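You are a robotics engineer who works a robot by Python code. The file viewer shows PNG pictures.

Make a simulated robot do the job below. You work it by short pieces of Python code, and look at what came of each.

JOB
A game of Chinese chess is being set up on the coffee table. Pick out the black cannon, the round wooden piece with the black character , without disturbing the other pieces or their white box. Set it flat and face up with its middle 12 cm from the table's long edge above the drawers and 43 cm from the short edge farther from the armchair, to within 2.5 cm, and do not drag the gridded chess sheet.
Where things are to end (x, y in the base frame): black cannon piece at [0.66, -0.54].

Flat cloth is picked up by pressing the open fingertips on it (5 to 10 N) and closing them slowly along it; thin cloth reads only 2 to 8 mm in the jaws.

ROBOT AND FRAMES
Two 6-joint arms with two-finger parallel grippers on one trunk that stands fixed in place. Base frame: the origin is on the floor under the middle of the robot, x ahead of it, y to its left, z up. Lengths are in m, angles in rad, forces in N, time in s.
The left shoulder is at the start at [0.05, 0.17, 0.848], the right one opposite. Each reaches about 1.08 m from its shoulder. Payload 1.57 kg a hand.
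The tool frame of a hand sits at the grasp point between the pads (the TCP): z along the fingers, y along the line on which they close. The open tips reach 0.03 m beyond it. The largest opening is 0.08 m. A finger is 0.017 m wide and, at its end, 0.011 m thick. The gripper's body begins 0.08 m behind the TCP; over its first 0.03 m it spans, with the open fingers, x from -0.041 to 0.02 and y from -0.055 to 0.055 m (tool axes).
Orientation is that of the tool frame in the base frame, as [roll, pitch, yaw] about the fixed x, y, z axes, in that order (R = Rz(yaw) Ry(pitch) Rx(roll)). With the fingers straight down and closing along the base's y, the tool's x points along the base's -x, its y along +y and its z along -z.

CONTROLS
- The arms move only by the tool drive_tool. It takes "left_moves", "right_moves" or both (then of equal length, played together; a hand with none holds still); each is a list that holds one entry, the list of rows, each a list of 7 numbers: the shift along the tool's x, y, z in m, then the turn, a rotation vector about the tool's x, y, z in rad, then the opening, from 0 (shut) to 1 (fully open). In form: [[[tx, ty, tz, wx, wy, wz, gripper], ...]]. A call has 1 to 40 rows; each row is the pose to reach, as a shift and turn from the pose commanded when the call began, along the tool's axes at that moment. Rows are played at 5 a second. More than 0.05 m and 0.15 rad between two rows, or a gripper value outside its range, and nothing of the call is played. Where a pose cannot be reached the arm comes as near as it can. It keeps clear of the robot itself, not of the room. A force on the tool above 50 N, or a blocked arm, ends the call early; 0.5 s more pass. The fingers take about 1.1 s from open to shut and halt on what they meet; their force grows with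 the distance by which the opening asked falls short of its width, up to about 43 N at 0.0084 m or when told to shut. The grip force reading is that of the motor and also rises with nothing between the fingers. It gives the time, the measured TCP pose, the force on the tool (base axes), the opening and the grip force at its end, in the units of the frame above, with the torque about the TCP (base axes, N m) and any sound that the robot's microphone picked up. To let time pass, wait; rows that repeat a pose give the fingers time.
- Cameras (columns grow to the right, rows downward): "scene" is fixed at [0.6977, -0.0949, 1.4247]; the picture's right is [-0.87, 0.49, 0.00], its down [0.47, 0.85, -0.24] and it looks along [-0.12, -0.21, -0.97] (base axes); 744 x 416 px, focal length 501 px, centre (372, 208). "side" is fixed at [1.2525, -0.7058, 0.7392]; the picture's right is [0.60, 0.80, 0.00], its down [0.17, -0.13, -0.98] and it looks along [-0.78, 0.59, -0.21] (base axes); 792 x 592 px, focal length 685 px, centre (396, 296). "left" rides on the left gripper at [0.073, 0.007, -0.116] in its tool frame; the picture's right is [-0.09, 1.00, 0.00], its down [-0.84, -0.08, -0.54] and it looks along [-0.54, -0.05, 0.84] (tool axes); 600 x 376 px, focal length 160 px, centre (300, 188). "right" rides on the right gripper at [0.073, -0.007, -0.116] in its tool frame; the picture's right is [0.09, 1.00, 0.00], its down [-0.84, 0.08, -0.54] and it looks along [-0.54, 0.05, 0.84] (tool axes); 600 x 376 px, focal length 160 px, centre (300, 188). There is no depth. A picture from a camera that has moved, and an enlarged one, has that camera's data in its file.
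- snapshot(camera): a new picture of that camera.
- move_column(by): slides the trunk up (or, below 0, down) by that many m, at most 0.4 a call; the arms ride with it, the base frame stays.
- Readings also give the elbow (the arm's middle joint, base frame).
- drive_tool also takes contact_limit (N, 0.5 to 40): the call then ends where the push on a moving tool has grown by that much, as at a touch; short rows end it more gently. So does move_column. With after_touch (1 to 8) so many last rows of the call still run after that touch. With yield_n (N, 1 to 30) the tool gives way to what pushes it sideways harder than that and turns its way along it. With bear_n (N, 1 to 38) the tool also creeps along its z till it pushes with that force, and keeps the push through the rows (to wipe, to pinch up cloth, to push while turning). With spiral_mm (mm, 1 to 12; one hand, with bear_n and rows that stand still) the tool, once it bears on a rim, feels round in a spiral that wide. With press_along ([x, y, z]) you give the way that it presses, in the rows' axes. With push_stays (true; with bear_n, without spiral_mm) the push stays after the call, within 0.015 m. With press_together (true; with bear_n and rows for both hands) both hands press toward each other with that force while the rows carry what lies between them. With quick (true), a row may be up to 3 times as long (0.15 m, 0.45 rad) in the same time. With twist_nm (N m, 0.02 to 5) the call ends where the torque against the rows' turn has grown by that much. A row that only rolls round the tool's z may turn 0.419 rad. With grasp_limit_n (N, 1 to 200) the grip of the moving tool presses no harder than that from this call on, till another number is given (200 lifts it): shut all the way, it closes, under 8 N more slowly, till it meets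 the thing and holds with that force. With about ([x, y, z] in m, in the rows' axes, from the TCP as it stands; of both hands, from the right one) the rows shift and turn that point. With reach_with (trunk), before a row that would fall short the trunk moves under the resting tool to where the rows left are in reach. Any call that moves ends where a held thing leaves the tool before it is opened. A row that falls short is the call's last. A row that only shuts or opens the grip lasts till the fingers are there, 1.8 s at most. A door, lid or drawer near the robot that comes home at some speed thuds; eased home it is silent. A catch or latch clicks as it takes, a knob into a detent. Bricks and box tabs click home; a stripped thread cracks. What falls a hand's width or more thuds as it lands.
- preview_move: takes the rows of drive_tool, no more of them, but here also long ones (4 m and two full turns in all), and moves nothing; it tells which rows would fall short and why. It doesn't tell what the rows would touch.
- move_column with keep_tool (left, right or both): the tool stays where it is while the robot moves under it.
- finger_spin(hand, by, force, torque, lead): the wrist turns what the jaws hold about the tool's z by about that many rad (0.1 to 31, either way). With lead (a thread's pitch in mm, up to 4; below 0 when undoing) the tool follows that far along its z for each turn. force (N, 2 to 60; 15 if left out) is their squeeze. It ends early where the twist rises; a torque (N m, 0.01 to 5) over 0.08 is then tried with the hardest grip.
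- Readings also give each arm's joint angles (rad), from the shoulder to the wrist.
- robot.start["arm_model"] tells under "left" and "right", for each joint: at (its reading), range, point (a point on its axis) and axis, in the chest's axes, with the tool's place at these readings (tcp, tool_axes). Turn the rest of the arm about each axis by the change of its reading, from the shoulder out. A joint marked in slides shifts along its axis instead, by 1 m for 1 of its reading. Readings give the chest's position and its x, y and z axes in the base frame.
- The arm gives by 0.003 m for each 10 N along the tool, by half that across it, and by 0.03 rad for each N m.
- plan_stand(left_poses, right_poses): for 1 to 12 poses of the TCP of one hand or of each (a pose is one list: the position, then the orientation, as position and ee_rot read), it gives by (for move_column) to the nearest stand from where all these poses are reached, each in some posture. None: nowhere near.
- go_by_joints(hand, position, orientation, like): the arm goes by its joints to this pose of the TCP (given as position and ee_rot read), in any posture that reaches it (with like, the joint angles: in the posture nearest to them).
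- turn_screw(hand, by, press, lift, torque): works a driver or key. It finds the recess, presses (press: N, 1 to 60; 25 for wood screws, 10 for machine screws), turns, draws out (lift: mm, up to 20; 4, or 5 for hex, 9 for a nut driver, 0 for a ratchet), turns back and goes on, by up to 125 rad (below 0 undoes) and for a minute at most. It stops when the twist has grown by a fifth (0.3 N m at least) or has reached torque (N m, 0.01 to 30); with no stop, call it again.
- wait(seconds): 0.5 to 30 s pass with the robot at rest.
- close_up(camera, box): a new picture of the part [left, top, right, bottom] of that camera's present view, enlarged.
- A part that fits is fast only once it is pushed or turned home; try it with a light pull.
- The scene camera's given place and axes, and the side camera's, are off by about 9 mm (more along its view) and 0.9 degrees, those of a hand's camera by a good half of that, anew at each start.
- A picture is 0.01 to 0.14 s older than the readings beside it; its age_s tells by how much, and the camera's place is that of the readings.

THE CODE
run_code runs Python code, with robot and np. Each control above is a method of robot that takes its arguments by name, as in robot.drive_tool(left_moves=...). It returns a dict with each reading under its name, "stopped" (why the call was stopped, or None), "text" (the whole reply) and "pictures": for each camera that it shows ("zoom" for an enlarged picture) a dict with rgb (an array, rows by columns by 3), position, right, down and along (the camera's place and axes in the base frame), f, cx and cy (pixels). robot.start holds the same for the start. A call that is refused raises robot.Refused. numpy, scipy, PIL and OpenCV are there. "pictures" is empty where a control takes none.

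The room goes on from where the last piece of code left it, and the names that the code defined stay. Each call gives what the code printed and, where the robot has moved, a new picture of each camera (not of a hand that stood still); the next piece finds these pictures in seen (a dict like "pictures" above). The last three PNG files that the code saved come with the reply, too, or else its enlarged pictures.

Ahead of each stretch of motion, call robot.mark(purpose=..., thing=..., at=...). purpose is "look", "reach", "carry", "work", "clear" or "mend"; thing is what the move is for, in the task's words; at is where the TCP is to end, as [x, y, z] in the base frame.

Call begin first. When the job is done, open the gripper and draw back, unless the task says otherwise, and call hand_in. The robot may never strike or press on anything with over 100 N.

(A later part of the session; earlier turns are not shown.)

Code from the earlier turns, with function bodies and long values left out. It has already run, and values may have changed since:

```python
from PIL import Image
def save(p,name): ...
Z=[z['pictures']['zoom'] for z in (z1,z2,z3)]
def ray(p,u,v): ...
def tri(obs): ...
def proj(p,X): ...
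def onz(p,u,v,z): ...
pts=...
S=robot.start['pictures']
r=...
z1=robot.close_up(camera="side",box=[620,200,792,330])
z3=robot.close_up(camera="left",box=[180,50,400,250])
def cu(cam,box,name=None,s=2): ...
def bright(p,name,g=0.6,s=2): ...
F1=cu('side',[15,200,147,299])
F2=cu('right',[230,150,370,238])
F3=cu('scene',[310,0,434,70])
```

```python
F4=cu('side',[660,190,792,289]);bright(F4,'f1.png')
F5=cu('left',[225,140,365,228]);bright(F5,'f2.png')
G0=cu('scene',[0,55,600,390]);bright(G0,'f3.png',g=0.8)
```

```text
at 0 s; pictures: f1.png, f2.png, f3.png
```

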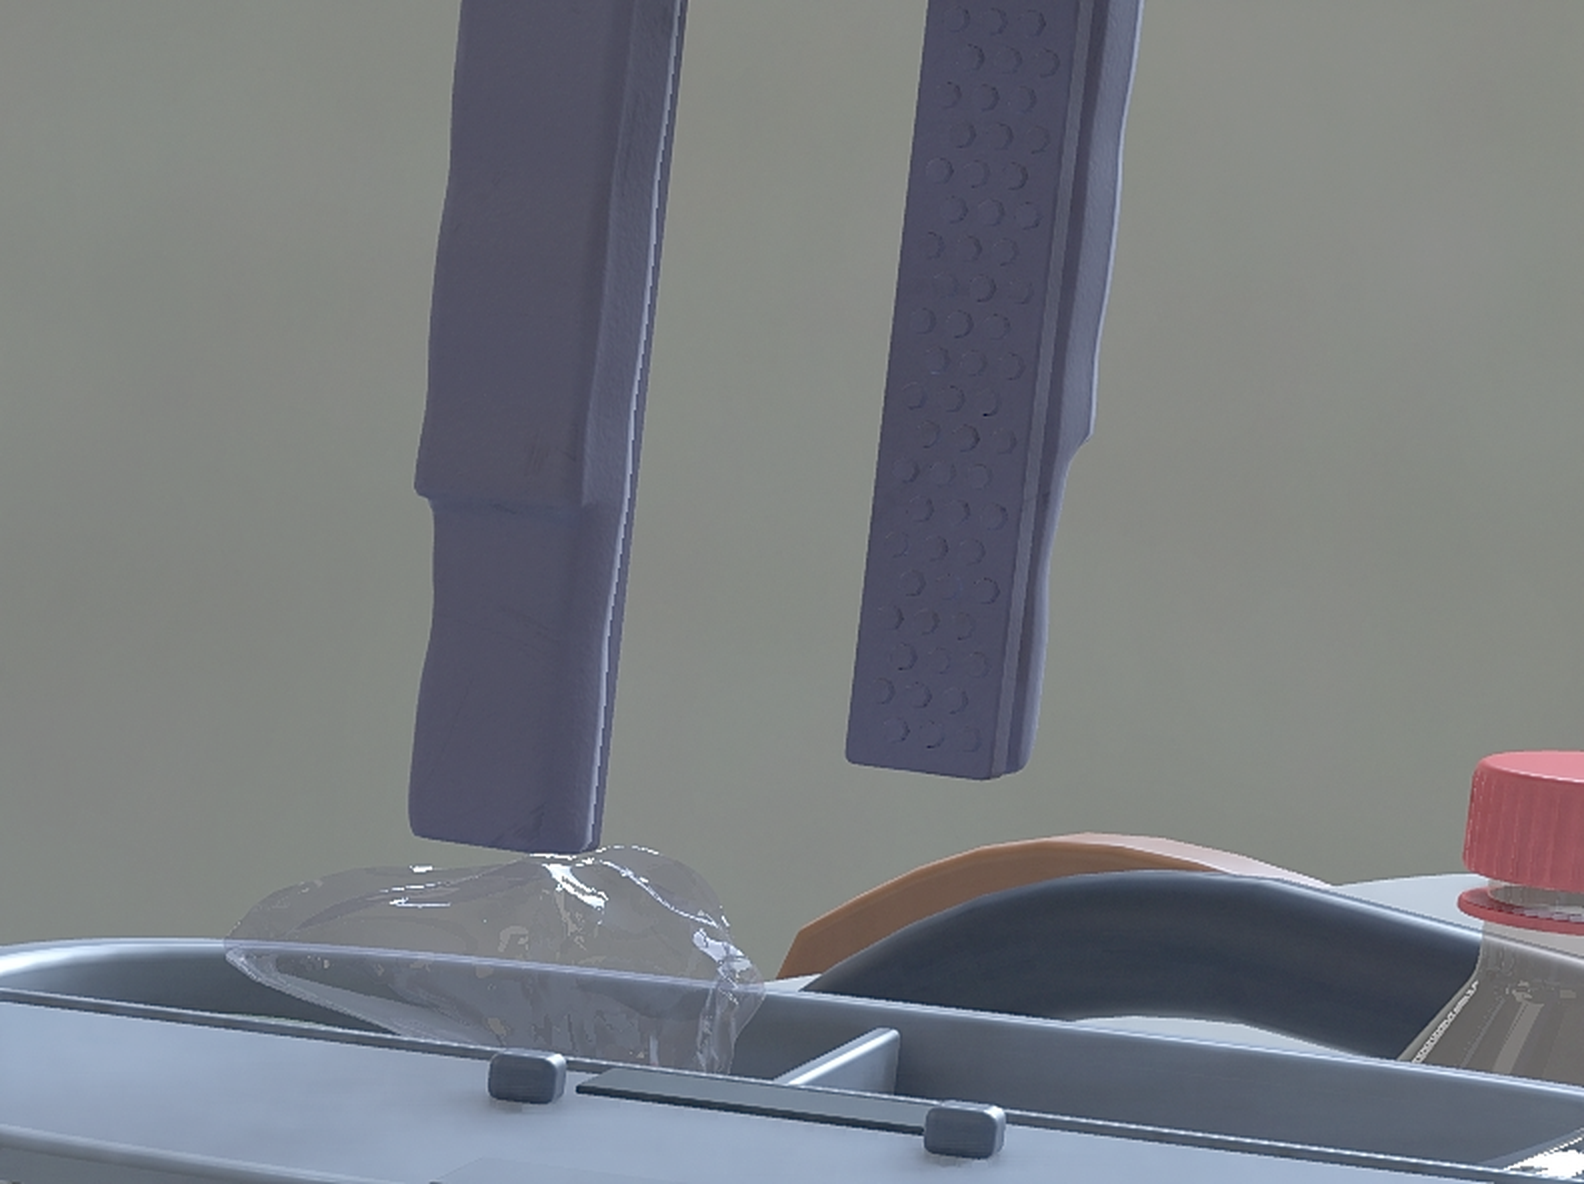

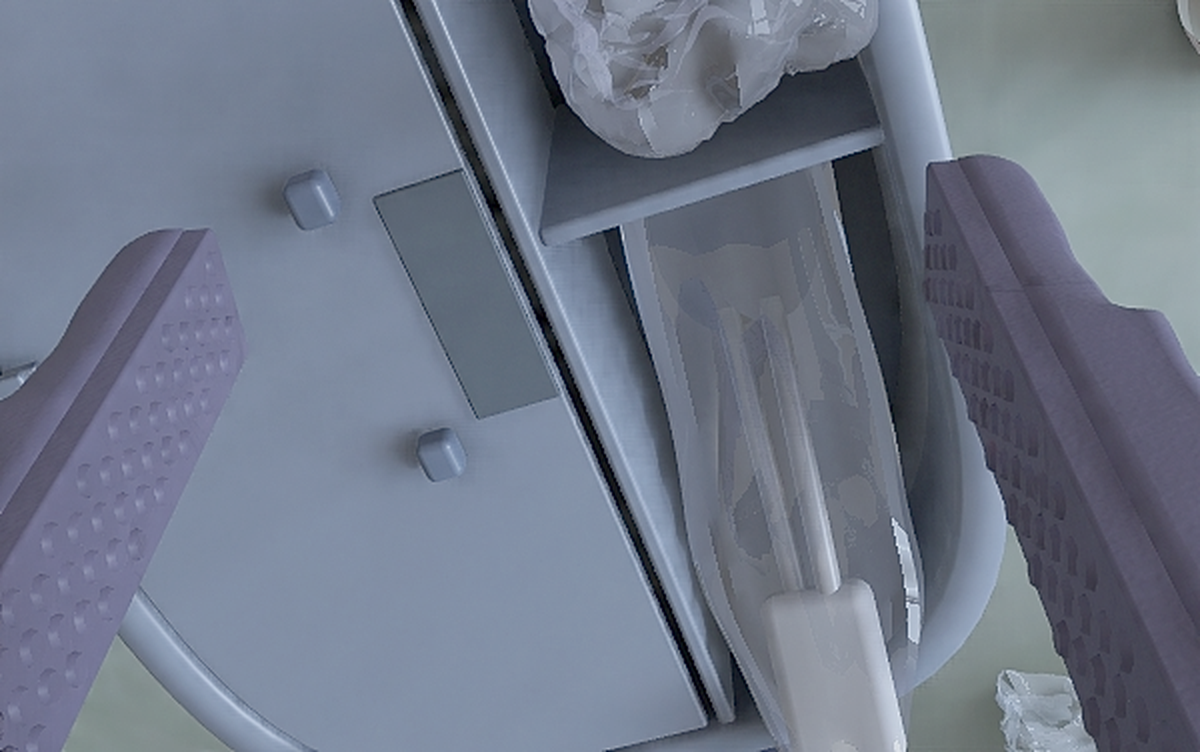

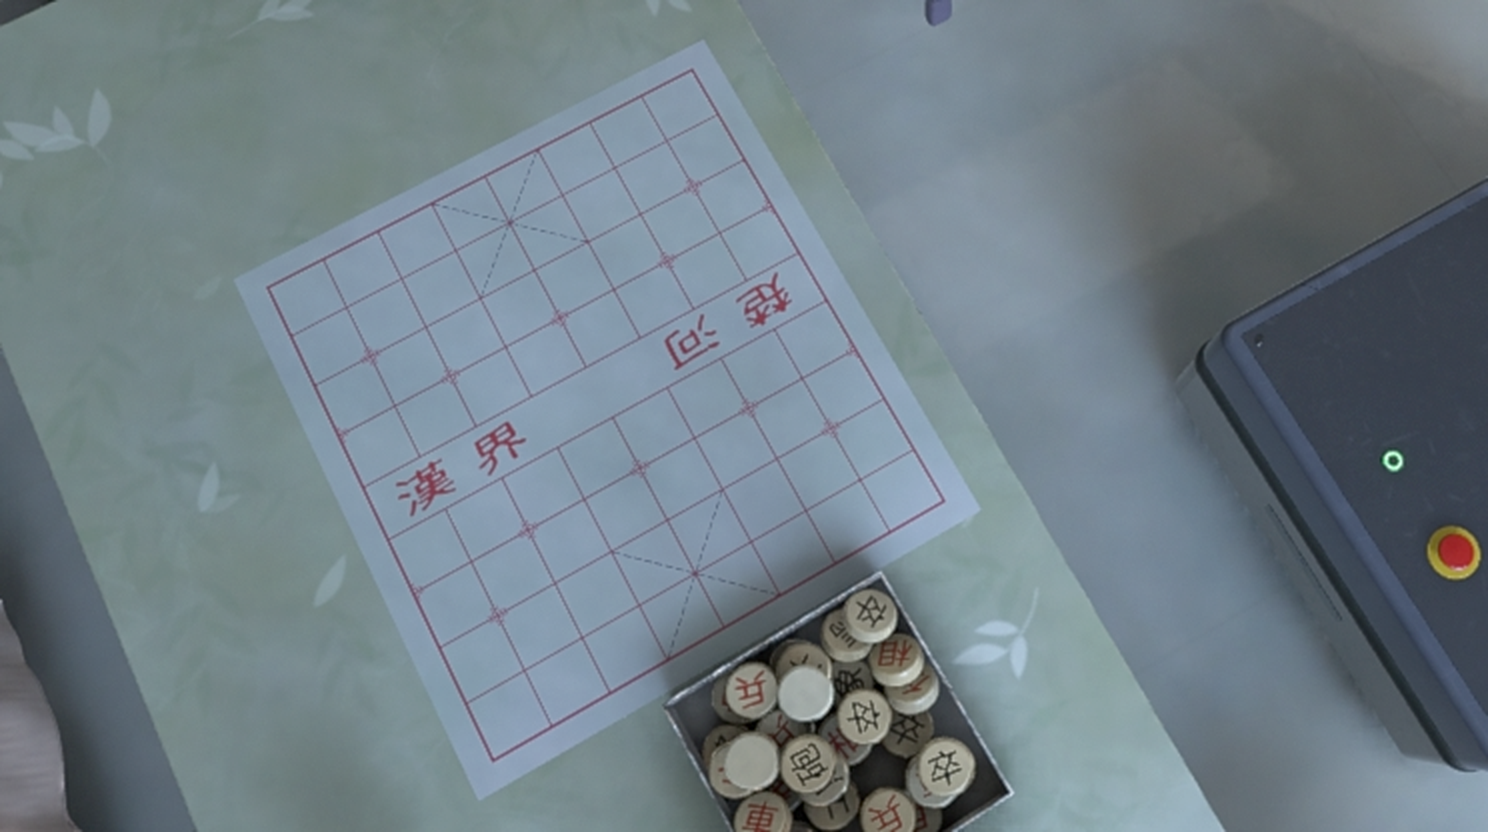

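```python
from scipy.spatial.transform import Rotation as Rot
from scipy.optimize import least_squares
cams=['scene','side','left','right']
def Tof(r,h): return np.array(r[h+'_position']),Rot.from_euler('xyz',r[h+'_ee_rot']).as_matrix()
TR0=Tof(robot.start,'right');TL0=Tof(robot.start,'left')
def corr(p,off):
    R=np.array([p['right'],p['down'],p['along']]).T
    U,_,Vt=np.linalg.svd(R);R=U@Vt
    R2=R@Rot.from_rotvec(off[3:]).as_matrix()
    q=dict(p);q['position']=np.array(p['position'])+R@off[:3];q['right'],q['down'],q['along']=R2.T
    return q
OBS=[] # cam,pic,kind,key,u,v,sigma(px in picture)
def add(cam,p,kind,key,u,v,sg=1.0,s=2): OBS.append((cam,{k:x for k,x in p.items() if k!='rgb'},kind,key,(u+.5)/s,(v+.5)/s,sg))
for k,uv in {(0,0):(693,70),(0,9):(944,500),(8,9):(494,761),(8,0):(268,287),(4,1):(510,223),(4,8):(695,574),(1,2):(693,187),(1,7):(831,428),(7,7):(498,616),(7,2):(371,356)}.items(): add('scene',G0,'grid',k,*uv,0.5)
for k,uv in {(0,0):(62,998),(0,9):(819,790),(8,9):(1412,1067),(4,8):(985,925),(4,1):(316,1179),(1,2):(314,976),(1,7):(738,852),(7,7):(1162,1092),(4,3):(556,1086),(4,6):(834,982),(6,6):(988,1077)}.items(): add('side',S['side'],'grid',k,*uv,0.6)
for k,uv in {(0,0):(190,413),(1,2):(521,569),(2,3):(660,692),(0,4):(864,464),(2,1):(362,673)}.items(): add('right',F2,'grid',k,*uv,0.7)
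for k,uv in {(0,9):(851,420),(4,1):(545,503)}.items(): add('right',S['right'],'grid',k,*uv,0.8)
for k,uv in {(0,9):(13,32),(8,9):(334,448),(4,8):(183,312),(8,0):(43,471)}.items(): add('left',S['left'],'grid',k,*uv,0.7)
def tip(cam,p,T,g,sx,sy,u,v,sg): add(cam,p,'tip',(T,g,sx,sy),u,v,sg)
tip('side',F1,TR0,.08,-1,-1,377,975,3);tip('side',F1,TR0,.08,-1,1,1323,878,3);tip('side',F1,TR0,.08,1,1,1275,855,3)
tip('right',F2,TR0,.08,1,-1,220,125,1.5);tip('right',F2,TR0,.08,-1,-1,227,250,1.5);tip('right',F2,TR0,.08,1,1,920,192,1.5);tip('right',F2,TR0,.08,-1,1,892,308,1.5)
tip('scene',F3,TR0,.08,-1,-1,497,312,2);tip('scene',F3,TR0,.08,1,-1,589,266,2)
tip('side',F4,TL0,.0798,1,1,845,763,3);tip('side',F4,TL0,.0798,-1,1,992,781,3);tip('side',F4,TL0,.0798,-1,-1,601,849,3)
tip('left',F5,TL0,.0798,1,-1,211,228,1.5);tip('left',F5,TL0,.0798,-1,-1,246,350,2);tip('left',F5,TL0,.0798,1,1,927,163,1.5);tip('left',F5,TL0,.0798,-1,1,923,293,2)
P={'c1':[(692,342),(573,477),(497,392)],'c2':[(601,472),(806,513),(640,516)],'c3':[(630,491),(806,497),(656,497)],'c4':[(668,557),(878,475),(724,488)],'c5':[(795,463),(675,421),(620,345)],'c6':[(590,404),(715,526),(566,503)],
'b1':[(1157,610),(665,390),(857,32)],'b2':[(1184,657),(735,378),(908,29)],'b3':[(1198,778),(860,362),(1040,64)]}
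PT={}
for k,v in P.items():
    PT[k]=tri([(Z[i],v[i][0]/2,v[i][1]/2) for i in range(3)])[0]
    for i in range(3): add(cams[i],Z[i],'pt',k,*v[i],[1.5,2,1.2][i])
PT['t1']=np.array([.8,.13,.56]);add('side',F4,'pt','t1',578,1088,2);add('left',F5,'pt','t1',375,199,1.5)
def solve(verbose=True):
    keys=list(PT)
    x0=np.r_[np.zeros(24),0.61,-0.64,0.433,0,0.048,0.048,0.008,0.03,0.0,np.concatenate([PT[k] for k in keys])]
    def X(x,kind,key):
        if kind=='grid':
            c,s=np.cos(x[27]),np.sin(x[27]);a,b=key[0]*x[28],key[1]*x[29]
            return np.array([x[24]+c*a-s*b,x[25]+s*a+c*b,x[26]])
        if kind=='tip':
            T,g,sx,sy=key;return T[0]+T[1]@np.array([sx*x[30],sy*(g/2+x[32]),x[31]])
        i=keys.index(key);return x[33+3*i:36+3*i]
    def res(x):
        r=[]
        for cam,p,kind,key,u,v,sg in OBS:
            c=cams.index(cam);r+=list((proj(corr(p,x[6*c:6*c+6]),X(x,kind,key))-[u,v])/sg)
        for c in range(4):
            k=1 if c<2 else .6
            r+=list(x[6*c:6*c+3]/(k*np.array([.006,.006,.01])))+list(x[6*c+3:6*c+6]/(k*.011))
        r+=[(x[30]-.0082)/.001,(x[31]-.03)/.0007,x[32]/.0007]
        return np.array(r)
    s=least_squares(res,x0,x_scale=0.01);x=s.x
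    C=np.linalg.inv(s.jac.T@s.jac);sd=np.sqrt(np.diag(C))
    for i,k in enumerate(keys): PT[k]=x[33+3*i:36+3*i]
    if verbose:
        print('rms',np.sqrt(np.mean(s.fun**2)))
        for c in range(4): print(cams[c],x[6*c:6*c+6])
        print('grid',x[24:30],sd[24:30],'tip',x[30:33])
        for i,k in enumerate(keys): print(k,PT[k],sd[33+3*i:36+3*i])
        for i,o in enumerate(OBS):
            if np.abs(s.fun[2*i:2*i+2]).max()>2: print('big',o[0],o[2],o[3] if o[2]!='tip' else o[3][1:],s.fun[2*i:2*i+2])
    return x
xs=solve()
def C(cam,p): c=cams.index(cam);return corr(p,xs[6*c:6*c+6])
```

```text
rms 0.6477954889554555
scene [ 0.0074 -0.      0.0113 -0.0067  0.0034  0.0031]
side [ 0.0033 -0.0023 -0.0058 -0.0077 -0.0125 -0.0042]
left [ 0.008  -0.0019  0.0029  0.0019  0.0022  0.0041]
right [ 0.0013 -0.0038 -0.0008  0.0106  0.005  -0.0082]
grid [ 0.61   -0.6371  0.4297  0.0115  0.0494  0.0481] [0.0006 0.0004 0.0008 0.0011 0.0001 0.0001] tip [0.0082 0.0298 0.0007]
c1 [ 0.7823 -0.0923  0.475 ] [0.0004 0.0005 0.0008]
c2 [ 0.8009 -0.0835  0.4752] [0.0004 0.0005 0.0008]
c3 [ 0.7984 -0.0797  0.4752] [0.0004 0.0005 0.0008]
c4 [ 0.7981 -0.0696  0.4751] [0.0004 0.0005 0.0008]
c5 [ 0.7778 -0.072   0.475 ] [0.0004 0.0005 0.0008]
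c6 [ 0.798  -0.0923  0.4752] [0.0004 0.0005 0.0008]
b1 [ 0.7454 -0.0312  0.4606] [0.0004 0.0005 0.0008]
b2 [ 0.7459 -0.0238  0.461 ] [0.0004 0.0005 0.0008]
b3 [ 0.7513 -0.0094  0.4608] [0.0004 0.0005 0.0008]
t1 [0.794  0.1406 0.5689] [0.0004 0.0005 0.0009]
big side pt b2 [-3.5511 -1.123 ]
at 0 s; pictures: none, as the robot has not moved
```

```python
import cv2
ZS=cu('scene',[245,315,405,405])
def rect(cam,p,z,c,half,res=0.000125):
    n=int(2*half/res);g=(np.arange(n)+.5)*res-half
    Xg,Yg=np.meshgrid(c[0]+g,c[1]-g)
    uv=proj(C(cam,p),np.c_[Xg.ravel(),Yg.ravel(),np.full(Xg.size,z)]).reshape(n,n,2).astype(np.float32)-.5
    im=cv2.remap(np.asarray(p['rgb']).astype(np.uint8),uv[...,0],uv[...,1],cv2.INTER_CUBIC)
    im=(255*(im/255.)**.7).astype(np.uint8)
    return im,(lambda X:((X[0]-c[0]+half)/res-.5,(c[1]+half-X[1])/res-.5))
def circ(cam,p,uvs,z,s=2):
    Q=np.array([onz(C(cam,p),(u+.5)/s,(v+.5)/s,z)[:2] for u,v in uvs])
    f=least_squares(lambda a:np.linalg.norm(Q-a[:2],axis=1)-a[2],np.r_[Q.mean(0),.02],x_scale=.01)
    return f.x,np.abs(f.fun).max()
zc=0.468
OUT={'cannon':[(690,283),(537,440),(690,600),(842,440),(582,330),(797,330),(580,552),(795,553)],
'A':[(390,266),(235,425),(385,584),(537,425),(278,312),(493,312),(277,535),(490,537)],
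'B':[(524,62),(672,213),(824,60),(567,168),(779,168)],
'zu':[(993,31),(846,185),(993,338),(1142,185),(888,78),(1098,78),(1098,292),(888,292)]}
PC={}
for k,v in OUT.items():
    PC[k],e=circ('scene',Z[0],v,zc);print(k,PC[k],e)
im,f=rect('scene',ZS,zc,PC['cannon'][:2],0.08)
for k,c in PC.items():
    u,v=f(c);cv2.circle(im,(int(u*16),int(v*16)),int(c[2]/.000125*16),(0,255,0),1,cv2.LINE_AA,4)
Image.fromarray(im).save('r.png')
print('che',tri([(C('scene',Z[0]),428/2,735/2),(C('side',Z[1]),1275/2,668/2)]))
c0=PC['cannon'][:2]
for ang in range(-160,-55,3):
    a=np.radians(ang);e=np.array([np.cos(a),np.sin(a)]);t=np.array([-e[1],e[0]])
    out={}
    for k in ['A','B','zu']:
        d=PC[k][:2]-c0;r_,t_=d@e,d@t
        lo=PC['cannon'][2]+.0015
        out[k]=round(1000*(np.hypot(max(lo-r_,0,r_-lo-.011),max(abs(t_)-.0085,0))-PC[k][2]),1)
    print(ang,out)
```

```text
cannon [ 0.7895 -0.0813  0.0204] 0.00022588278931564773
A [ 0.8241 -0.1033  0.0204] 0.0003945497736950257
B [ 0.7677 -0.1264  0.0204] 9.359211655509542e-05
zu [ 0.7378 -0.0905  0.02  ] 0.00023668335945292718
che (array([ 0.8375, -0.0654,  0.4679]), [0.0001, 0.0001])
-160 {'A': np.float64(32.3), 'B': np.float64(6.1), 'zu': np.float64(-1.2)}
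-157 {'A': np.float64(31.3), 'B': np.float64(4.5), 'zu': np.float64(-1.5)}
-154 {'A': np.float64(30.4), 'B': np.float64(2.9), 'zu': np.float64(-1.5)}
-151 {'A': np.float64(29.4), 'B': np.float64(1.4), 'zu': np.float64(-1.2)}
-148 {'A': np.float64(28.4), 'B': np.float64(0.0), 'zu': np.float64(-0.7)}
-145 {'A': np.float64(27.3), 'B': np.float64(-1.2), 'zu': np.float64(0.0)}
-142 {'A': np.float64(26.2), 'B': np.float64(-2.3), 'zu': np.float64(1.0)}
-139 {'A': np.float64(25.2), 'B': np.float64(-3.2), 'zu': np.float64(2.1)}
-136 {'A': np.float64(24.0), 'B': np.float64(-3.9), 'zu': np.float64(3.3)}
-133 {'A': np.float64(22.9), 'B': np.float64(-4.3), 'zu': np.float64(4.7)}
-130 {'A': np.float64(21.8), 'B': np.float64(-4.4), 'zu': np.float64(6.2)}
-127 {'A': np.float64(20.6), 'B': np.float64(-4.2), 'zu': np.float64(7.8)}
-124 {'A': np.float64(19.4), 'B': np.float64(-3.8), 'zu': np.float64(9.4)}
-121 {'A': np.float64(18.2), 'B': np.float64(-3.5), 'zu': np.float64(11.1)}
-118 {'A': np.float64(17.0), 'B': np.float64(-3.3), 'zu': np.float64(12.8)}
-115 {'A': np.float64(15.8), 'B': np.float64(-3.3), 'zu': np.float64(14.4)}
-112 {'A': np.float64(14.5), 'B': np.float64(-3.4), 'zu': np.float64(16.0)}
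-109 {'A': np.float64(13.3), 'B': np.float64(-3.7), 'zu': np.float64(17.4)}
-106 {'A': np.float64(12.1), 'B': np.float64(-4.0), 'zu': np.float64(18.6)}
-103 {'A': np.float64(10.9), 'B': np.float64(-4.3), 'zu': np.float64(19.8)}
-100 {'A': np.float64(9.6), 'B': np.float64(-4.3), 'zu': np.float64(21.0)}
-97 {'A': np.float64(8.4), 'B': np.float64(-4.1), 'zu': np.float64(22.2)}
-94 {'A': np.float64(7.2), 'B': np.float64(-3.5), 'zu': np.float64(23.4)}
-91 {'A': np.float64(6.1), 'B': np.float64(-2.7), 'zu': np.float64(24.6)}
-88 {'A': np.float64(4.9), 'B': np.float64(-1.7), 'zu': np.float64(25.8)}
-85 {'A': np.float64(3.6), 'B': np.float64(-0.6), 'zu': np.float64(27.0)}
-82 {'A': np.float64(2.3), 'B': np.float64(0.8), 'zu': np.float64(28.3)}
-79 {'A': np.float64(0.9), 'B': np.float64(2.2), 'zu': np.float64(29.5)}
-76 {'A': np.float64(-0.7), 'B': np.float64(3.7), 'zu': np.float64(30.7)}
-73 {'A': np.float64(-2.3), 'B': np.float64(5.4), 'zu': np.float64(31.9)}
-70 {'A': np.float64(-3.9), 'B': np.float64(7.0), 'zu': np.float64(33.1)}
-67 {'A': np.float64(-5.6), 'B': np.float64(8.7), 'zu': np.float64(34.3)}
-64 {'A': np.float64(-7.3), 'B': np.float64(10.4), 'zu': np.float64(35.5)}
-61 {'A': np.float64(-8.9), 'B': np.float64(12.0), 'zu': np.float64(36.6)}
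-58 {'A': np.float64(-10.4), 'B': np.float64(13.4), 'zu': np.float64(37.8)}
at 0 s; pictures: r.png
```

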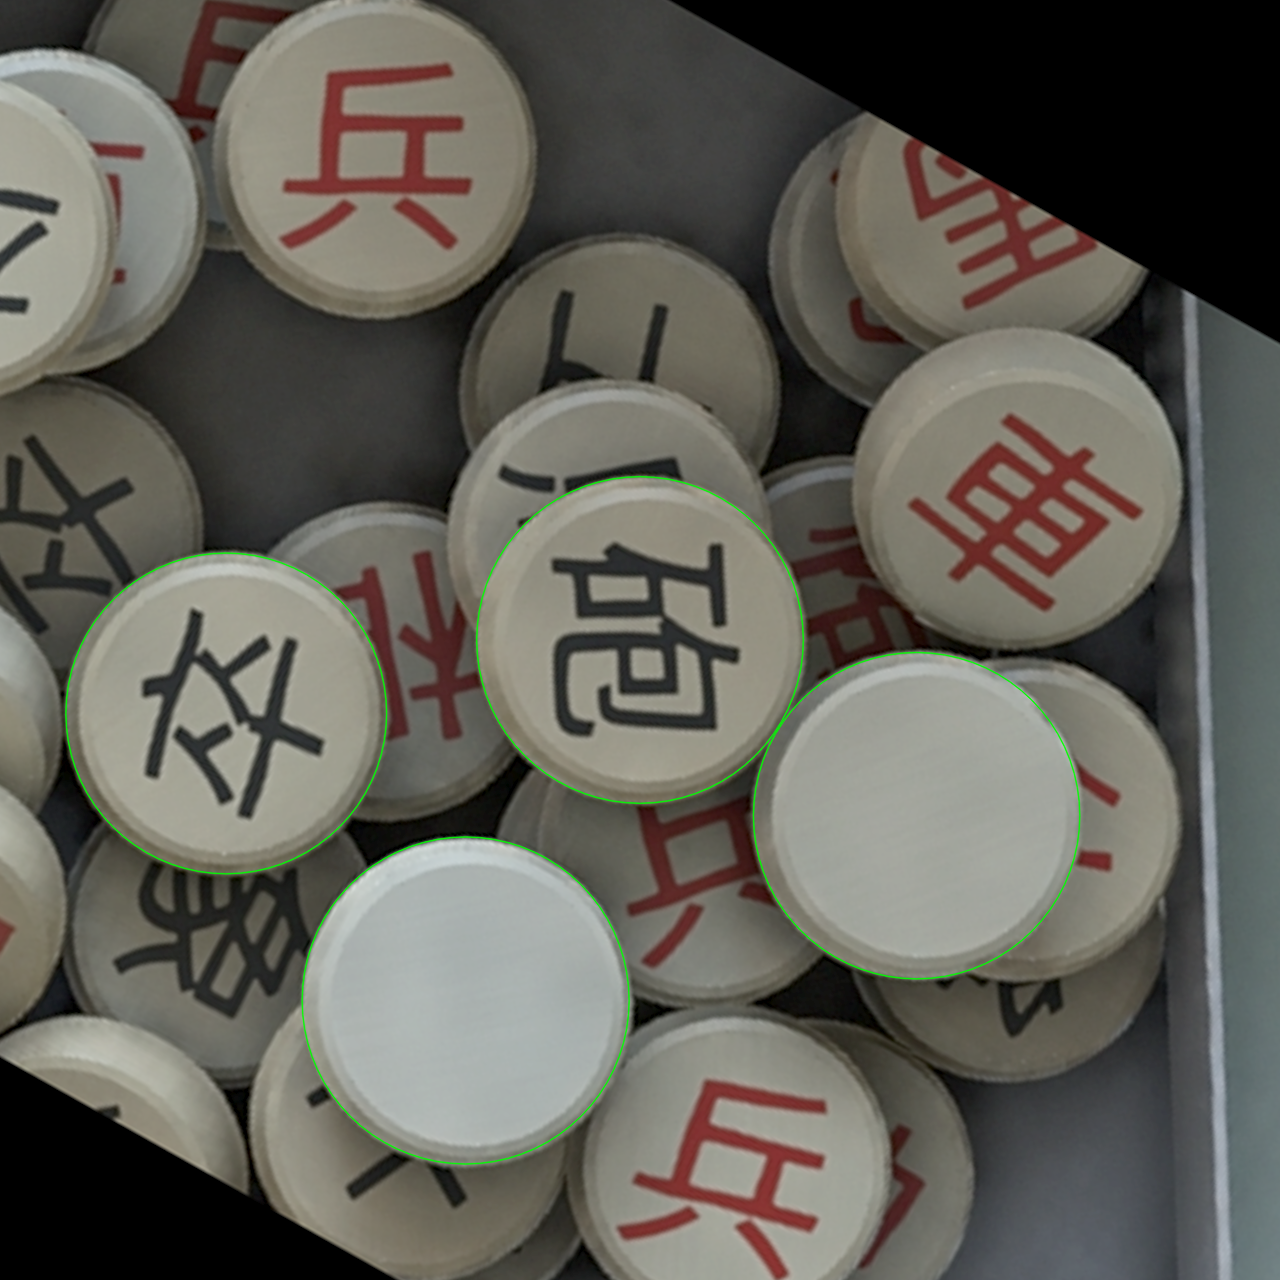

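```python
def rows_to(T,pos,R,g0,g1,n):
    d=T[1].T@(np.array(pos)-T[0]);w=Rot.from_matrix(T[1].T@R).as_rotvec()
    out=[]
    for i in range(1,n+1):
        t=i/n;s=t*t*(3-2*t)
        out.append([float(a) for a in (*(d*s),*(w*s),g0+(g1-g0)*min(1,t*2.5))])
    return out
Rg=Rot.from_euler('xyz',[np.pi,0,np.pi+np.radians(9.8)]).as_matrix()
rr=rows_to(TR0,[c0[0],c0[1],TR0[0][2]-0.0005],Rg,1,0.575,20)
ll=rows_to(TL0,[0.465,TL0[0][1],TL0[0][2]],TL0[1],1,1,20)
o,d=ray(C('side',F4),315,424);print('bag top',o+d*(0.17-o[1])/d[1])
print('lid corner',onz(C('right',S['right']),573,214,0.465))
pv=robot.preview_move(right_moves=[rr],left_moves=[ll])['text'];print(pv)
if 'short' not in pv.replace('no row',''):
    robot.mark(purpose="reach",thing="black cannon",at=[0.7895,-0.0813,0.495])
    r=robot.drive_tool(right_moves=[rr],left_moves=[ll]);print(r['text'])
```

```text
bag top [0.7808 0.17   0.5907]
lid corner [0.5525 0.0959 0.465 ]
every row is in reach
time_s: 4.6
left_position: [0.4669, 0.169, 0.6271]
left_ee_rot: [3.141, -0.002, 3.14]
left_ft_force: [1.0, 0.1, -0.4]
left_wrist_torque: [-0.02, 0.02, -0.02]
left_finger_gap: 0.0798
left_gripper_force: 0.1
left_joint angles: [0.0, 0.0, 0.002, 0.014, 0.0, -1.571, 0.0]
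left_elbow: [0.3639, 0.1707, 0.8464]
right_position: [0.7902, -0.079, 0.6282]
right_ee_rot: [-3.136, 0.001, -2.975]
right_ft_force: [0.3, 1.0, 0.8]
right_wrist_torque: [-0.02, -0.01, -0.05]
right_finger_gap: 0.0458
right_gripper_force: 0.0
right_joint angles: [-0.124, 0.0, 0.199, 0.147, -0.005, -1.569, -0.042]
right_elbow: [0.6903, -0.0901, 0.8476]
left joints allow a turn about the tool's z of: [2.967, -2.967]
right joints allow a turn about the tool's z of: [2.967, -2.967]
trunk travel left (down, up): [-0.353, 0.617]
chest position: [0.0007, -0.0005, 0.8476]
chest axes: [[1.0, 0.0, -0.0005], [0.0, 1.0, -0.0001], [0.0005, 0.0001, 1.0]]
at 5 s; pictures: scene, right, left, side
```

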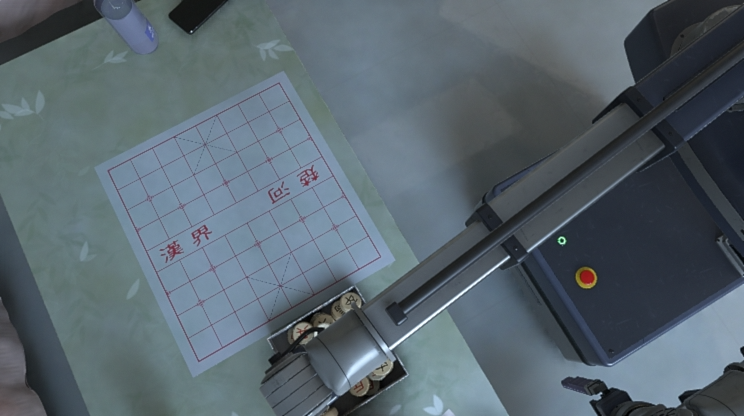

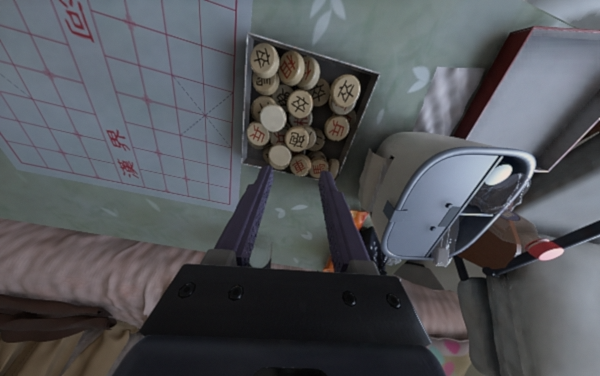

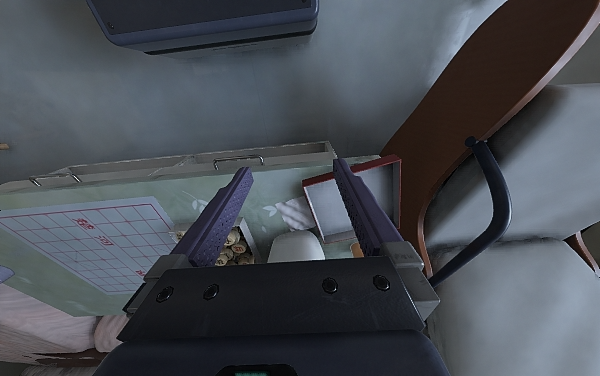

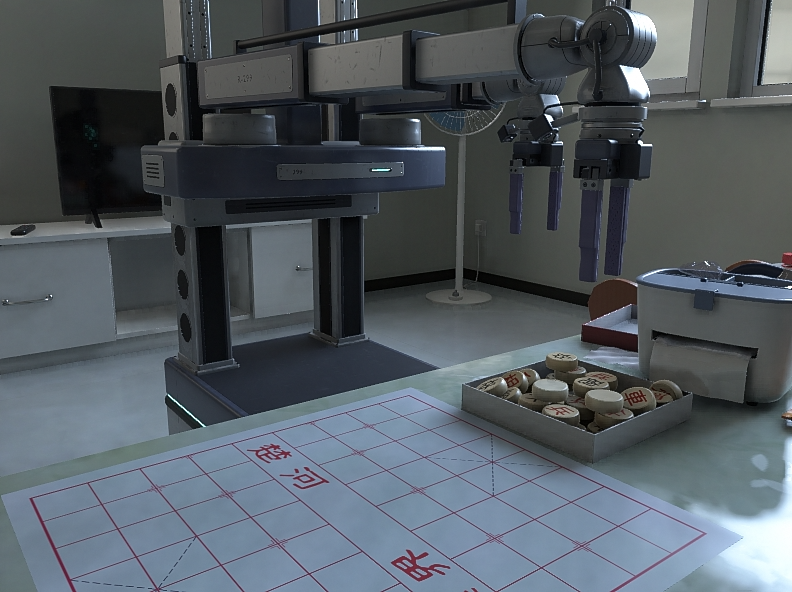

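```python
print('table corner',onz(C('left',seen['left']),379,155,0.43),'lid',onz(C('left',seen['left']),400,158,0.465),onz(C('left',seen['left']),303,184,0.465))
robot.mark(purpose="reach",thing="black cannon",at=[0.7895,-0.0813,0.495])
r=robot.move_column(by=-0.115);print(r['text'])
T1=Tof(r,'right');g1=r['right_finger_gap']
H1=cu('right',[230,115,370,203]);bright(H1,'f1.png')
H2=cu('side',[530,330,662,429]);bright(H2,'f2.png')
for cam,p in (('right',H1),('side',H2)):
    for sx in (1,-1):
        for sy in (-1,1): print(cam,sx,sy,2*proj(C(cam,p),T1[0]+T1[1]@np.array([sx*xs[30],sy*(g1/2+xs[32]),xs[31]]))-.5)
    for k in ['c1','c2','c3','c4','c5','c6']: print(cam,k,2*proj(C(cam,p),PT[k])-.5)
```

```text
table corner [0.5291 0.3332 0.43  ] lid [0.5235 0.3555 0.465 ] [0.5617 0.1746 0.465 ]
time_s: 6.4
left_position: [0.4667, 0.1698, 0.5125]
left_ee_rot: [3.141, -0.002, 3.14]
left_ft_force: [-0.3, 0.6, -0.4]
left_wrist_torque: [-0.01, -0.02, 0.0]
left_finger_gap: 0.0798
left_gripper_force: 0.1
left_joint angles: [0.0, 0.0, 0.002, 0.014, 0.0, -1.571, 0.0]
left_elbow: [0.3648, 0.1706, 0.7365]
right_position: [0.7897, -0.0796, 0.5137]
right_ee_rot: [-3.14, 0.001, -2.966]
right_ft_force: [-0.3, 0.2, 0.3]
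right_wrist_torque: [-0.01, -0.02, 0.04]
right_finger_gap: 0.0458
right_gripper_force: 0.1
right_joint angles: [-0.122, 0.0, 0.199, 0.147, -0.002, -1.569, -0.051]
right_elbow: [0.6902, -0.0891, 0.735]
trunk travel left (down, up): [-0.238, 0.732]
chest position: [-0.001, 0.0005, 0.7327]
chest axes: [[1.0, 0.0, -0.0005], [0.0, 1.0, -0.0001], [0.0005, 0.0001, 1.0]]
right 1 -1 [376.5602 431.3788]
right 1 1 [784.5425 468.8374]
right -1 -1 [374.8244 555.1776]
right -1 1 [761.751  588.8954]
right c1 [491.2044 400.1289]
right c2 [525.0397 548.4357]
right c3 [558.9008 539.1235]
right c4 [635.2877 556.1077]
right c5 [664.1313 408.9424]
right c6 [462.6178 512.5075]
side 1 -1 [558.6132 575.5868]
side 1 1 [799.2627 461.2393]
side -1 -1 [716.0571 615.8202]
side -1 1 [953.4287 498.2144]
side c1 [605.7812 628.7253]
side c2 [823.0352 662.0841]
side c3 [826.9832 647.0676]
side c4 [891.0889 625.9178]
side c5 [702.8606 575.0594]
side c6 [738.9838 672.229 ]
at 6 s; pictures: scene, right, left, side, f1.png, f2.png
```

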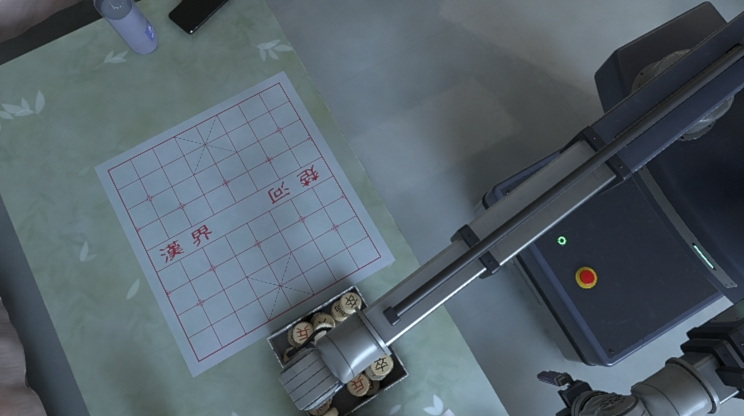

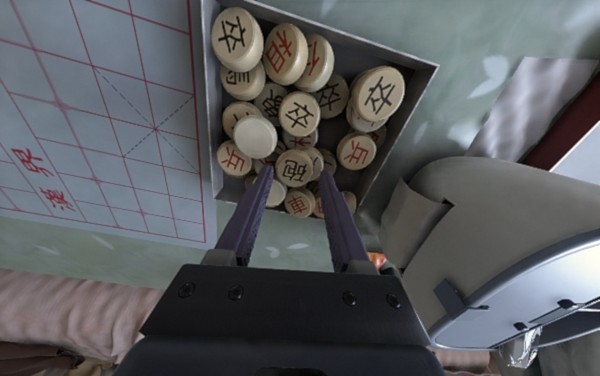

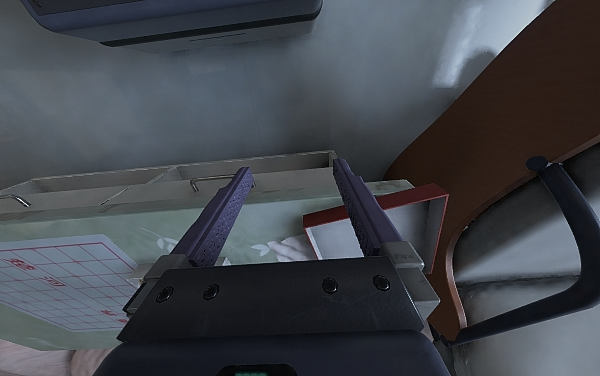

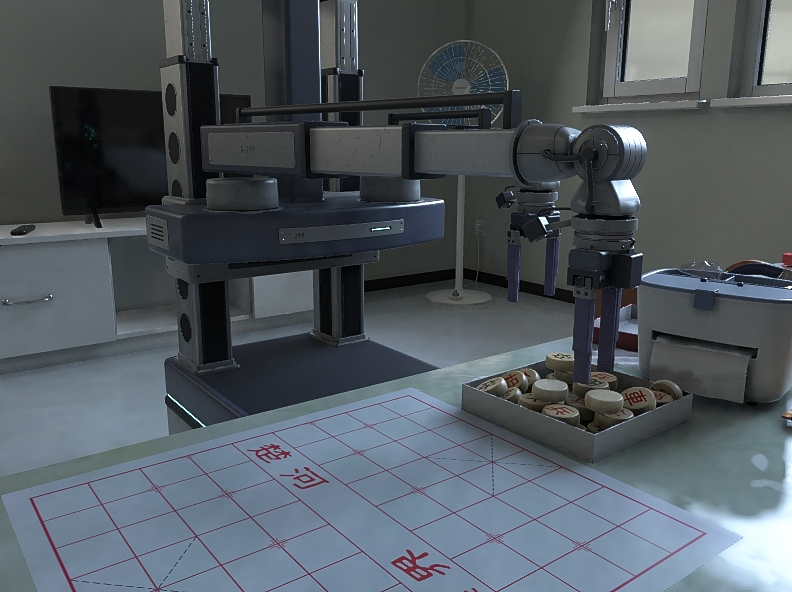

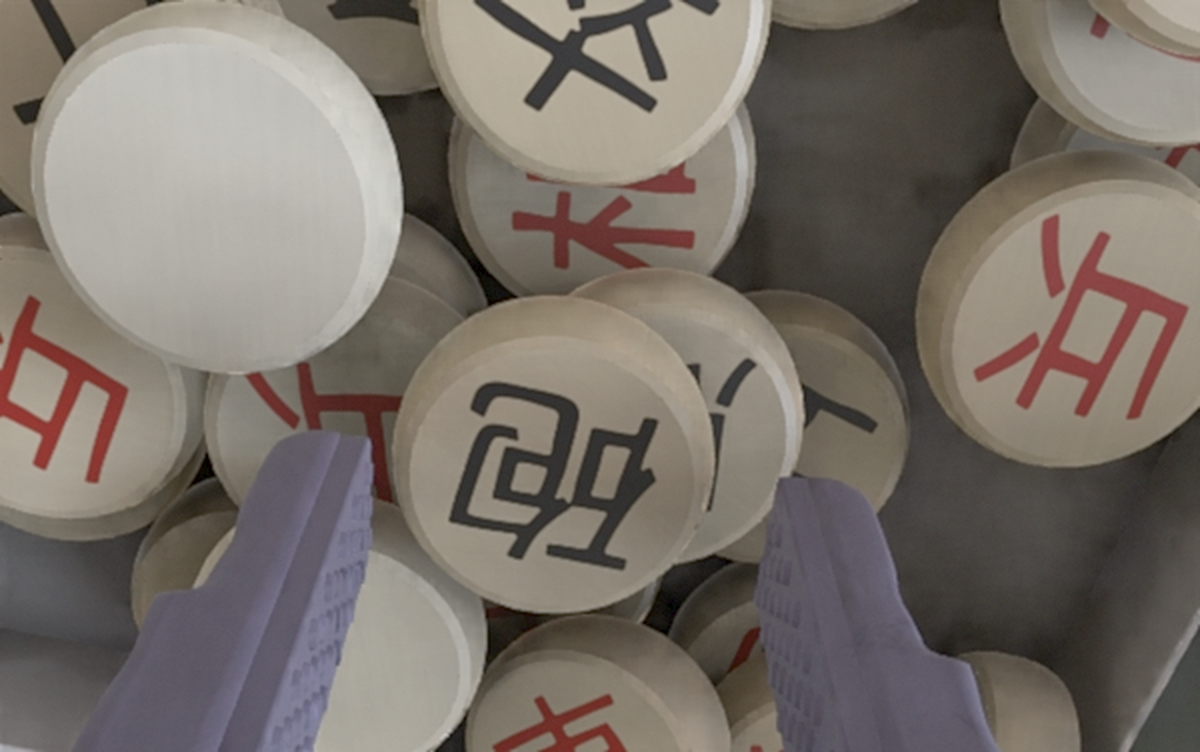

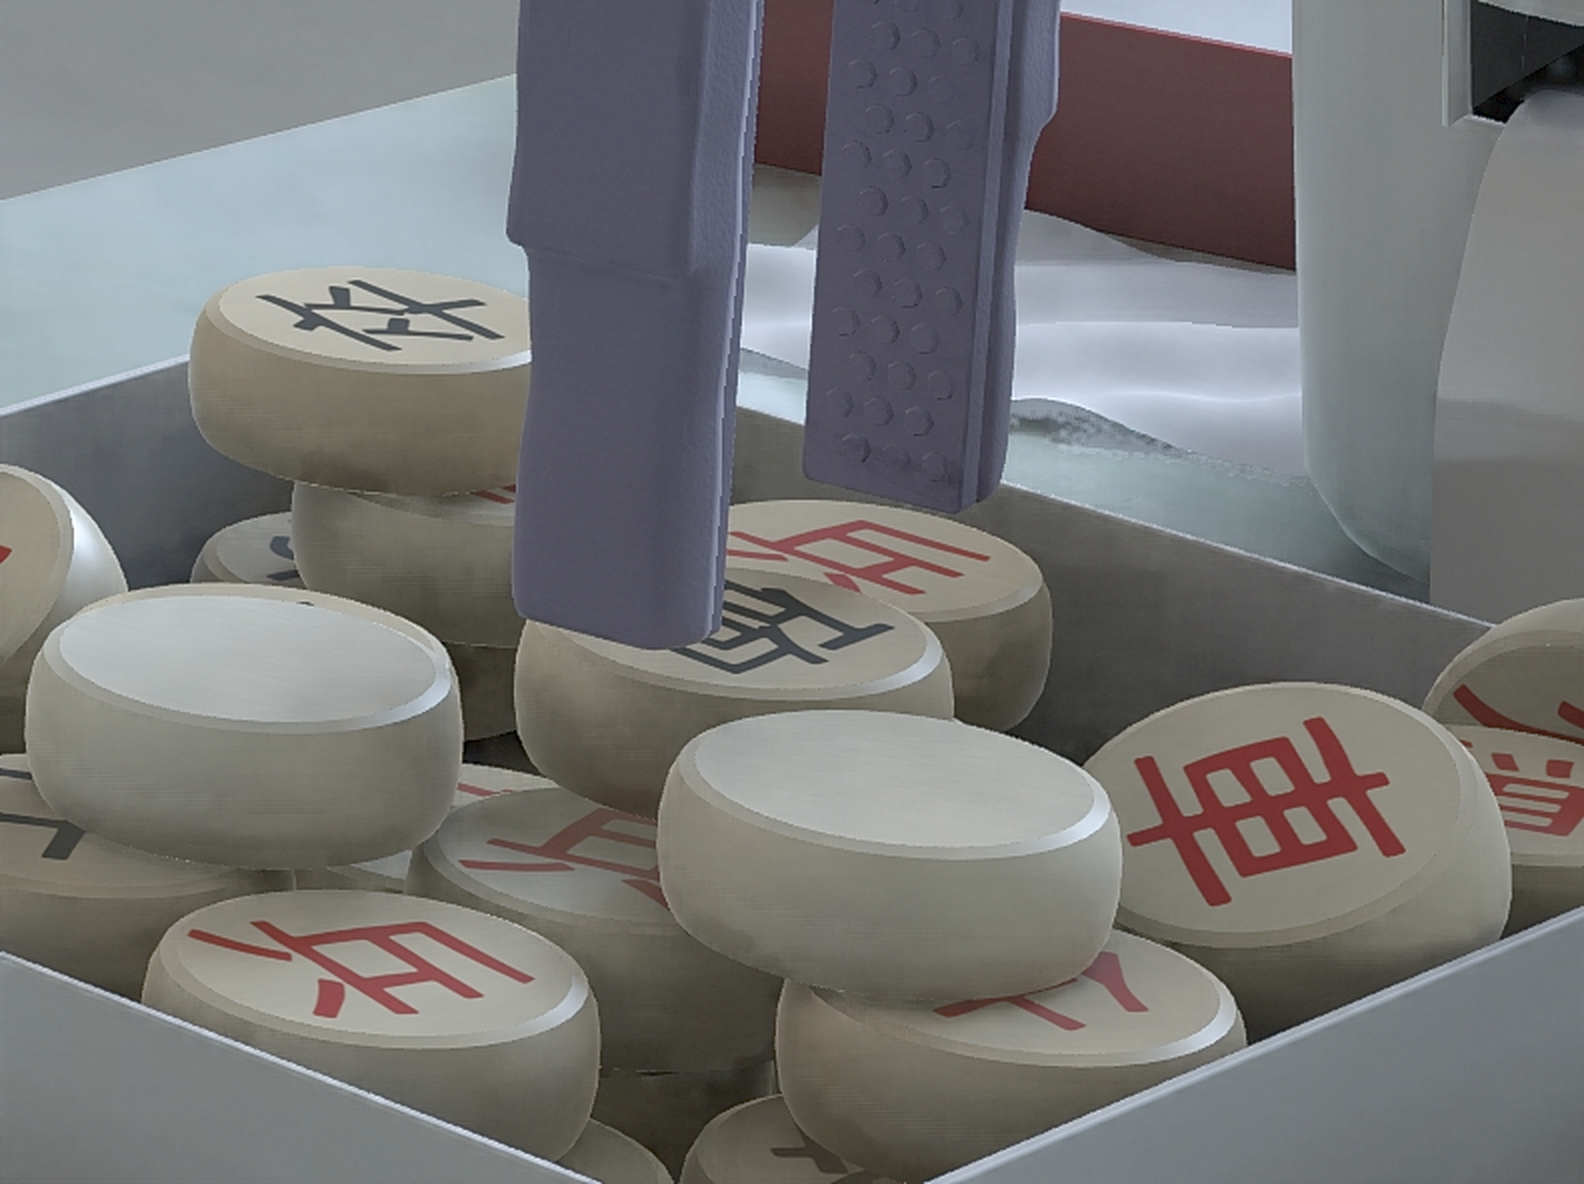

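```python
OBS[:]=[o for o in OBS if not (o[0]=='side' and o[2]=='pt' and o[3]=='b2')]
tip('right',H1,T1,g1,1,-1,371,437,1.2);tip('right',H1,T1,g1,1,1,779,477,1.2);tip('right',H1,T1,g1,-1,1,755,595,2)
tip('side',H2,T1,g1,1,1,803,476,1.5);tip('side',H2,T1,g1,-1,1,960,514,1.5);tip('side',H2,T1,g1,-1,-1,720,630,1.5)
for k,uv in dict(c1=(478,412),c2=(515,556),c3=(548,549),c4=(625,564),c5=(651,420),c6=(451,521),b1=(1052,217),b2=(1104,234),b3=(1188,308)).items(): add('right',H1,'pt',k,*uv,1.2)
xs=solve()
ztop=np.mean([PT['c%d'%i][2] for i in range(1,7)]);zc=ztop-0.007
for k,v in OUT.items():
    PC[k],e=circ('scene',Z[0],v,zc);print(k,PC[k],'tool',T1[1].T@(np.r_[PC[k][:2],zc]-T1[0]))
# top faces as the hand camera sees them
for k,v in {'cannon':[(408,465),(560,353),(697,490),(545,601),(455,385),(660,395),(445,560),(650,570)],'B':[(44,190),(200,41),(365,220),(235,360),(95,75),(320,100)],'A':[(462,660),(432,592),(380,553),(430,740)]}.items():
    q,e=circ('right',H1,v,ztop);print(k,q,e)
def clear(dx,dy,g=g1):
    out={}
    for k in ['A','B','cannon']:
        q=T1[1].T@(np.r_[PC[k][:2],zc]-T1[0])-[dx,dy,0]
        out[k]=round(float(1000*(np.hypot(max(g/2+q[1],0,-q[1]-g/2-.011),max(abs(q[0])-.0085,0))-PC[k][2])),1)
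    return out
for dx in (-.001,0,.001):
    for dy in (0,-.001,-.0015,-.002,-.0025): print(dx,dy,clear(dx,dy))
print(ztop)
```

```text
rms 0.7054369916559177
scene [ 0.0075 -0.0001  0.0118 -0.0064  0.0027  0.0041]
side [ 0.0011 -0.0055 -0.005  -0.0107 -0.0103 -0.0054]
left [ 0.0082 -0.0019  0.0015  0.0006  0.001   0.001 ]
right [ 0.0021 -0.0049 -0.0021  0.0062  0.0026 -0.0085]
grid [ 0.6099 -0.6371  0.4314  0.0108  0.0493  0.048 ] [0.0005 0.0004 0.0008 0.0009 0.0001 0.0001] tip [0.0082 0.0299 0.0009]
c1 [ 0.7827 -0.0933  0.4765] [0.0002 0.0002 0.0007]
c2 [ 0.801  -0.0844  0.4766] [0.0002 0.0002 0.0007]
c3 [ 0.7987 -0.0806  0.4766] [0.0002 0.0002 0.0007]
c4 [ 0.7983 -0.0705  0.4765] [0.0002 0.0002 0.0007]
c5 [ 0.7781 -0.073   0.4764] [0.0002 0.0002 0.0007]
c6 [ 0.7982 -0.0932  0.4766] [0.0002 0.0002 0.0007]
b1 [ 0.7456 -0.032   0.4619] [0.0002 0.0002 0.0008]
b2 [ 0.7457 -0.025   0.4622] [0.0002 0.0003 0.0008]
b3 [ 0.7515 -0.0103  0.4619] [0.0002 0.0003 0.0008]
t1 [0.7937 0.1405 0.5699] [0.0004 0.0004 0.0008]
cannon [ 0.7897 -0.0822  0.0204] tool [ 0.0005 -0.0025  0.0442]
A [ 0.8242 -0.1042  0.0204] tool [-0.0296 -0.0302  0.0443]
B [ 0.7679 -0.1272  0.0204] tool [ 0.0298 -0.043   0.0442]
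zu [ 0.738  -0.0914  0.02  ] tool [ 0.053  -0.0025  0.0441]
cannon [ 0.7898 -0.0823  0.0175] 0.0004543298359640756
B [ 0.7676 -0.1275  0.0175] 0.0004126526823439655
A [ 0.824  -0.1059  0.0193] 2.0592490336927144e-05
-0.001 0 {'A': -0.3, 'B': 3.7, 'cannon': -0.0}
-0.001 -0.001 {'A': -0.3, 'B': 3.4, 'cannon': 1.0}
-0.001 -0.0015 {'A': -0.3, 'B': 3.2, 'cannon': 1.5}
-0.001 -0.002 {'A': -0.3, 'B': 3.0, 'cannon': 2.0}
-0.001 -0.0025 {'A': -0.3, 'B': 2.9, 'cannon': 2.5}
0 0 {'A': 0.7, 'B': 2.8, 'cannon': -0.0}
0 -0.001 {'A': 0.7, 'B': 2.4, 'cannon': 1.0}
0 -0.0015 {'A': 0.7, 'B': 2.3, 'cannon': 1.5}
0 -0.002 {'A': 0.7, 'B': 2.1, 'cannon': 2.0}
0 -0.0025 {'A': 0.7, 'B': 1.9, 'cannon': 2.5}
0.001 0 {'A': 1.7, 'B': 1.9, 'cannon': -0.0}
0.001 -0.001 {'A': 1.7, 'B': 1.5, 'cannon': 1.0}
0.001 -0.0015 {'A': 1.7, 'B': 1.3, 'cannon': 1.5}
0.001 -0.002 {'A': 1.7, 'B': 1.1, 'cannon': 2.0}
0.001 -0.0025 {'A': 1.7, 'B': 1.0, 'cannon': 2.5}
0.47652303690299314
at 6 s; pictures: none, as the robot has not moved
```

```python
robot.mark(purpose="reach",thing="black cannon",at=[0.7895,-0.082,0.496])
r=robot.drive_tool(right_moves=[[[0.0006,-0.002,0,0,0,0,0.575]]]);print(r['text'])
T2=Tof(r,'right')
H3=cu('right',[230,115,370,203]);bright(H3,'f1.png')
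H4=cu('side',[530,330,662,429]);bright(H4,'f2.png')
def shift(pa,pb,box,m=25):
    a=cv2.cvtColor(np.asarray(pa['rgb']).astype(np.uint8),cv2.COLOR_RGB2GRAY);b=cv2.cvtColor(np.asarray(pb['rgb']).astype(np.uint8),cv2.COLOR_RGB2GRAY)
    l,t,r_,bo=box
    A=cv2.resize(a[t:bo,l:r_],None,fx=4,fy=4,interpolation=cv2.INTER_CUBIC);B=cv2.resize(b[t-m:bo+m,l-m:r_+m],None,fx=4,fy=4,interpolation=cv2.INTER_CUBIC)
    _,mx,_,loc=cv2.minMaxLoc(cv2.matchTemplate(B,A,cv2.TM_CCOEFF_NORMED));return np.array(loc)/4-m,mx
d,q=shift(H1,H3,(220,185,335,290));print(d,q)
mv=T1[1].T@(onz(C('right',H1),277,238,ztop)-onz(C('right',H1),277+d[0],238+d[1],ztop));print('moved',mv,clear(mv[0],mv[1]))
print('by readings',T1[1].T@(T2[0]+T2[1][:,2]*.03-T1[0]-T1[1][:,2]*.03))
print(shift(H2,H4,(410,130,495,240)))
```

```text
time_s: 7.4
left_position: [0.4667, 0.1698, 0.5124]
left_ee_rot: [3.141, -0.002, 3.14]
left_ft_force: [0.9, -1.2, 0.3]
left_wrist_torque: [0.02, 0.0, -0.01]
left_finger_gap: 0.0798
left_gripper_force: 0.0
left_joint angles: [0.0, 0.0, 0.002, 0.014, 0.0, -1.571, 0.0]
left_elbow: [0.3648, 0.1706, 0.7365]
right_position: [0.7914, -0.0807, 0.512]
right_ee_rot: [-3.14, 0.001, -2.966]
right_ft_force: [-0.1, 0.0, 0.3]
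right_wrist_torque: [-0.01, 0.0, -0.03]
right_finger_gap: 0.0458
right_gripper_force: 0.0
right_joint angles: [-0.12, 0.0, 0.199, 0.147, -0.003, -1.569, -0.052]
right_elbow: [0.6884, -0.0893, 0.7303]
right joints allow a turn about the tool's z of: [2.967, -2.967]
trunk travel left (down, up): [-0.238, 0.732]
chest position: [-0.0009, 0.0005, 0.7327]
chest axes: [[1.0, 0.0, -0.0005], [0.0, 1.0, -0.0001], [0.0005, 0.0001, 1.0]]
[ 6.5  -1.75] 0.9958896040916443
moved [-0.0006 -0.0016  0.    ] {'A': 0.1, 'B': 2.8, 'cannon': 1.5}
by readings [-0.0015 -0.0014  0.0017]
(array([-2.,  0.]), 0.8614014983177185)
at 7 s; pictures: scene, side, f1.png, f2.png
```

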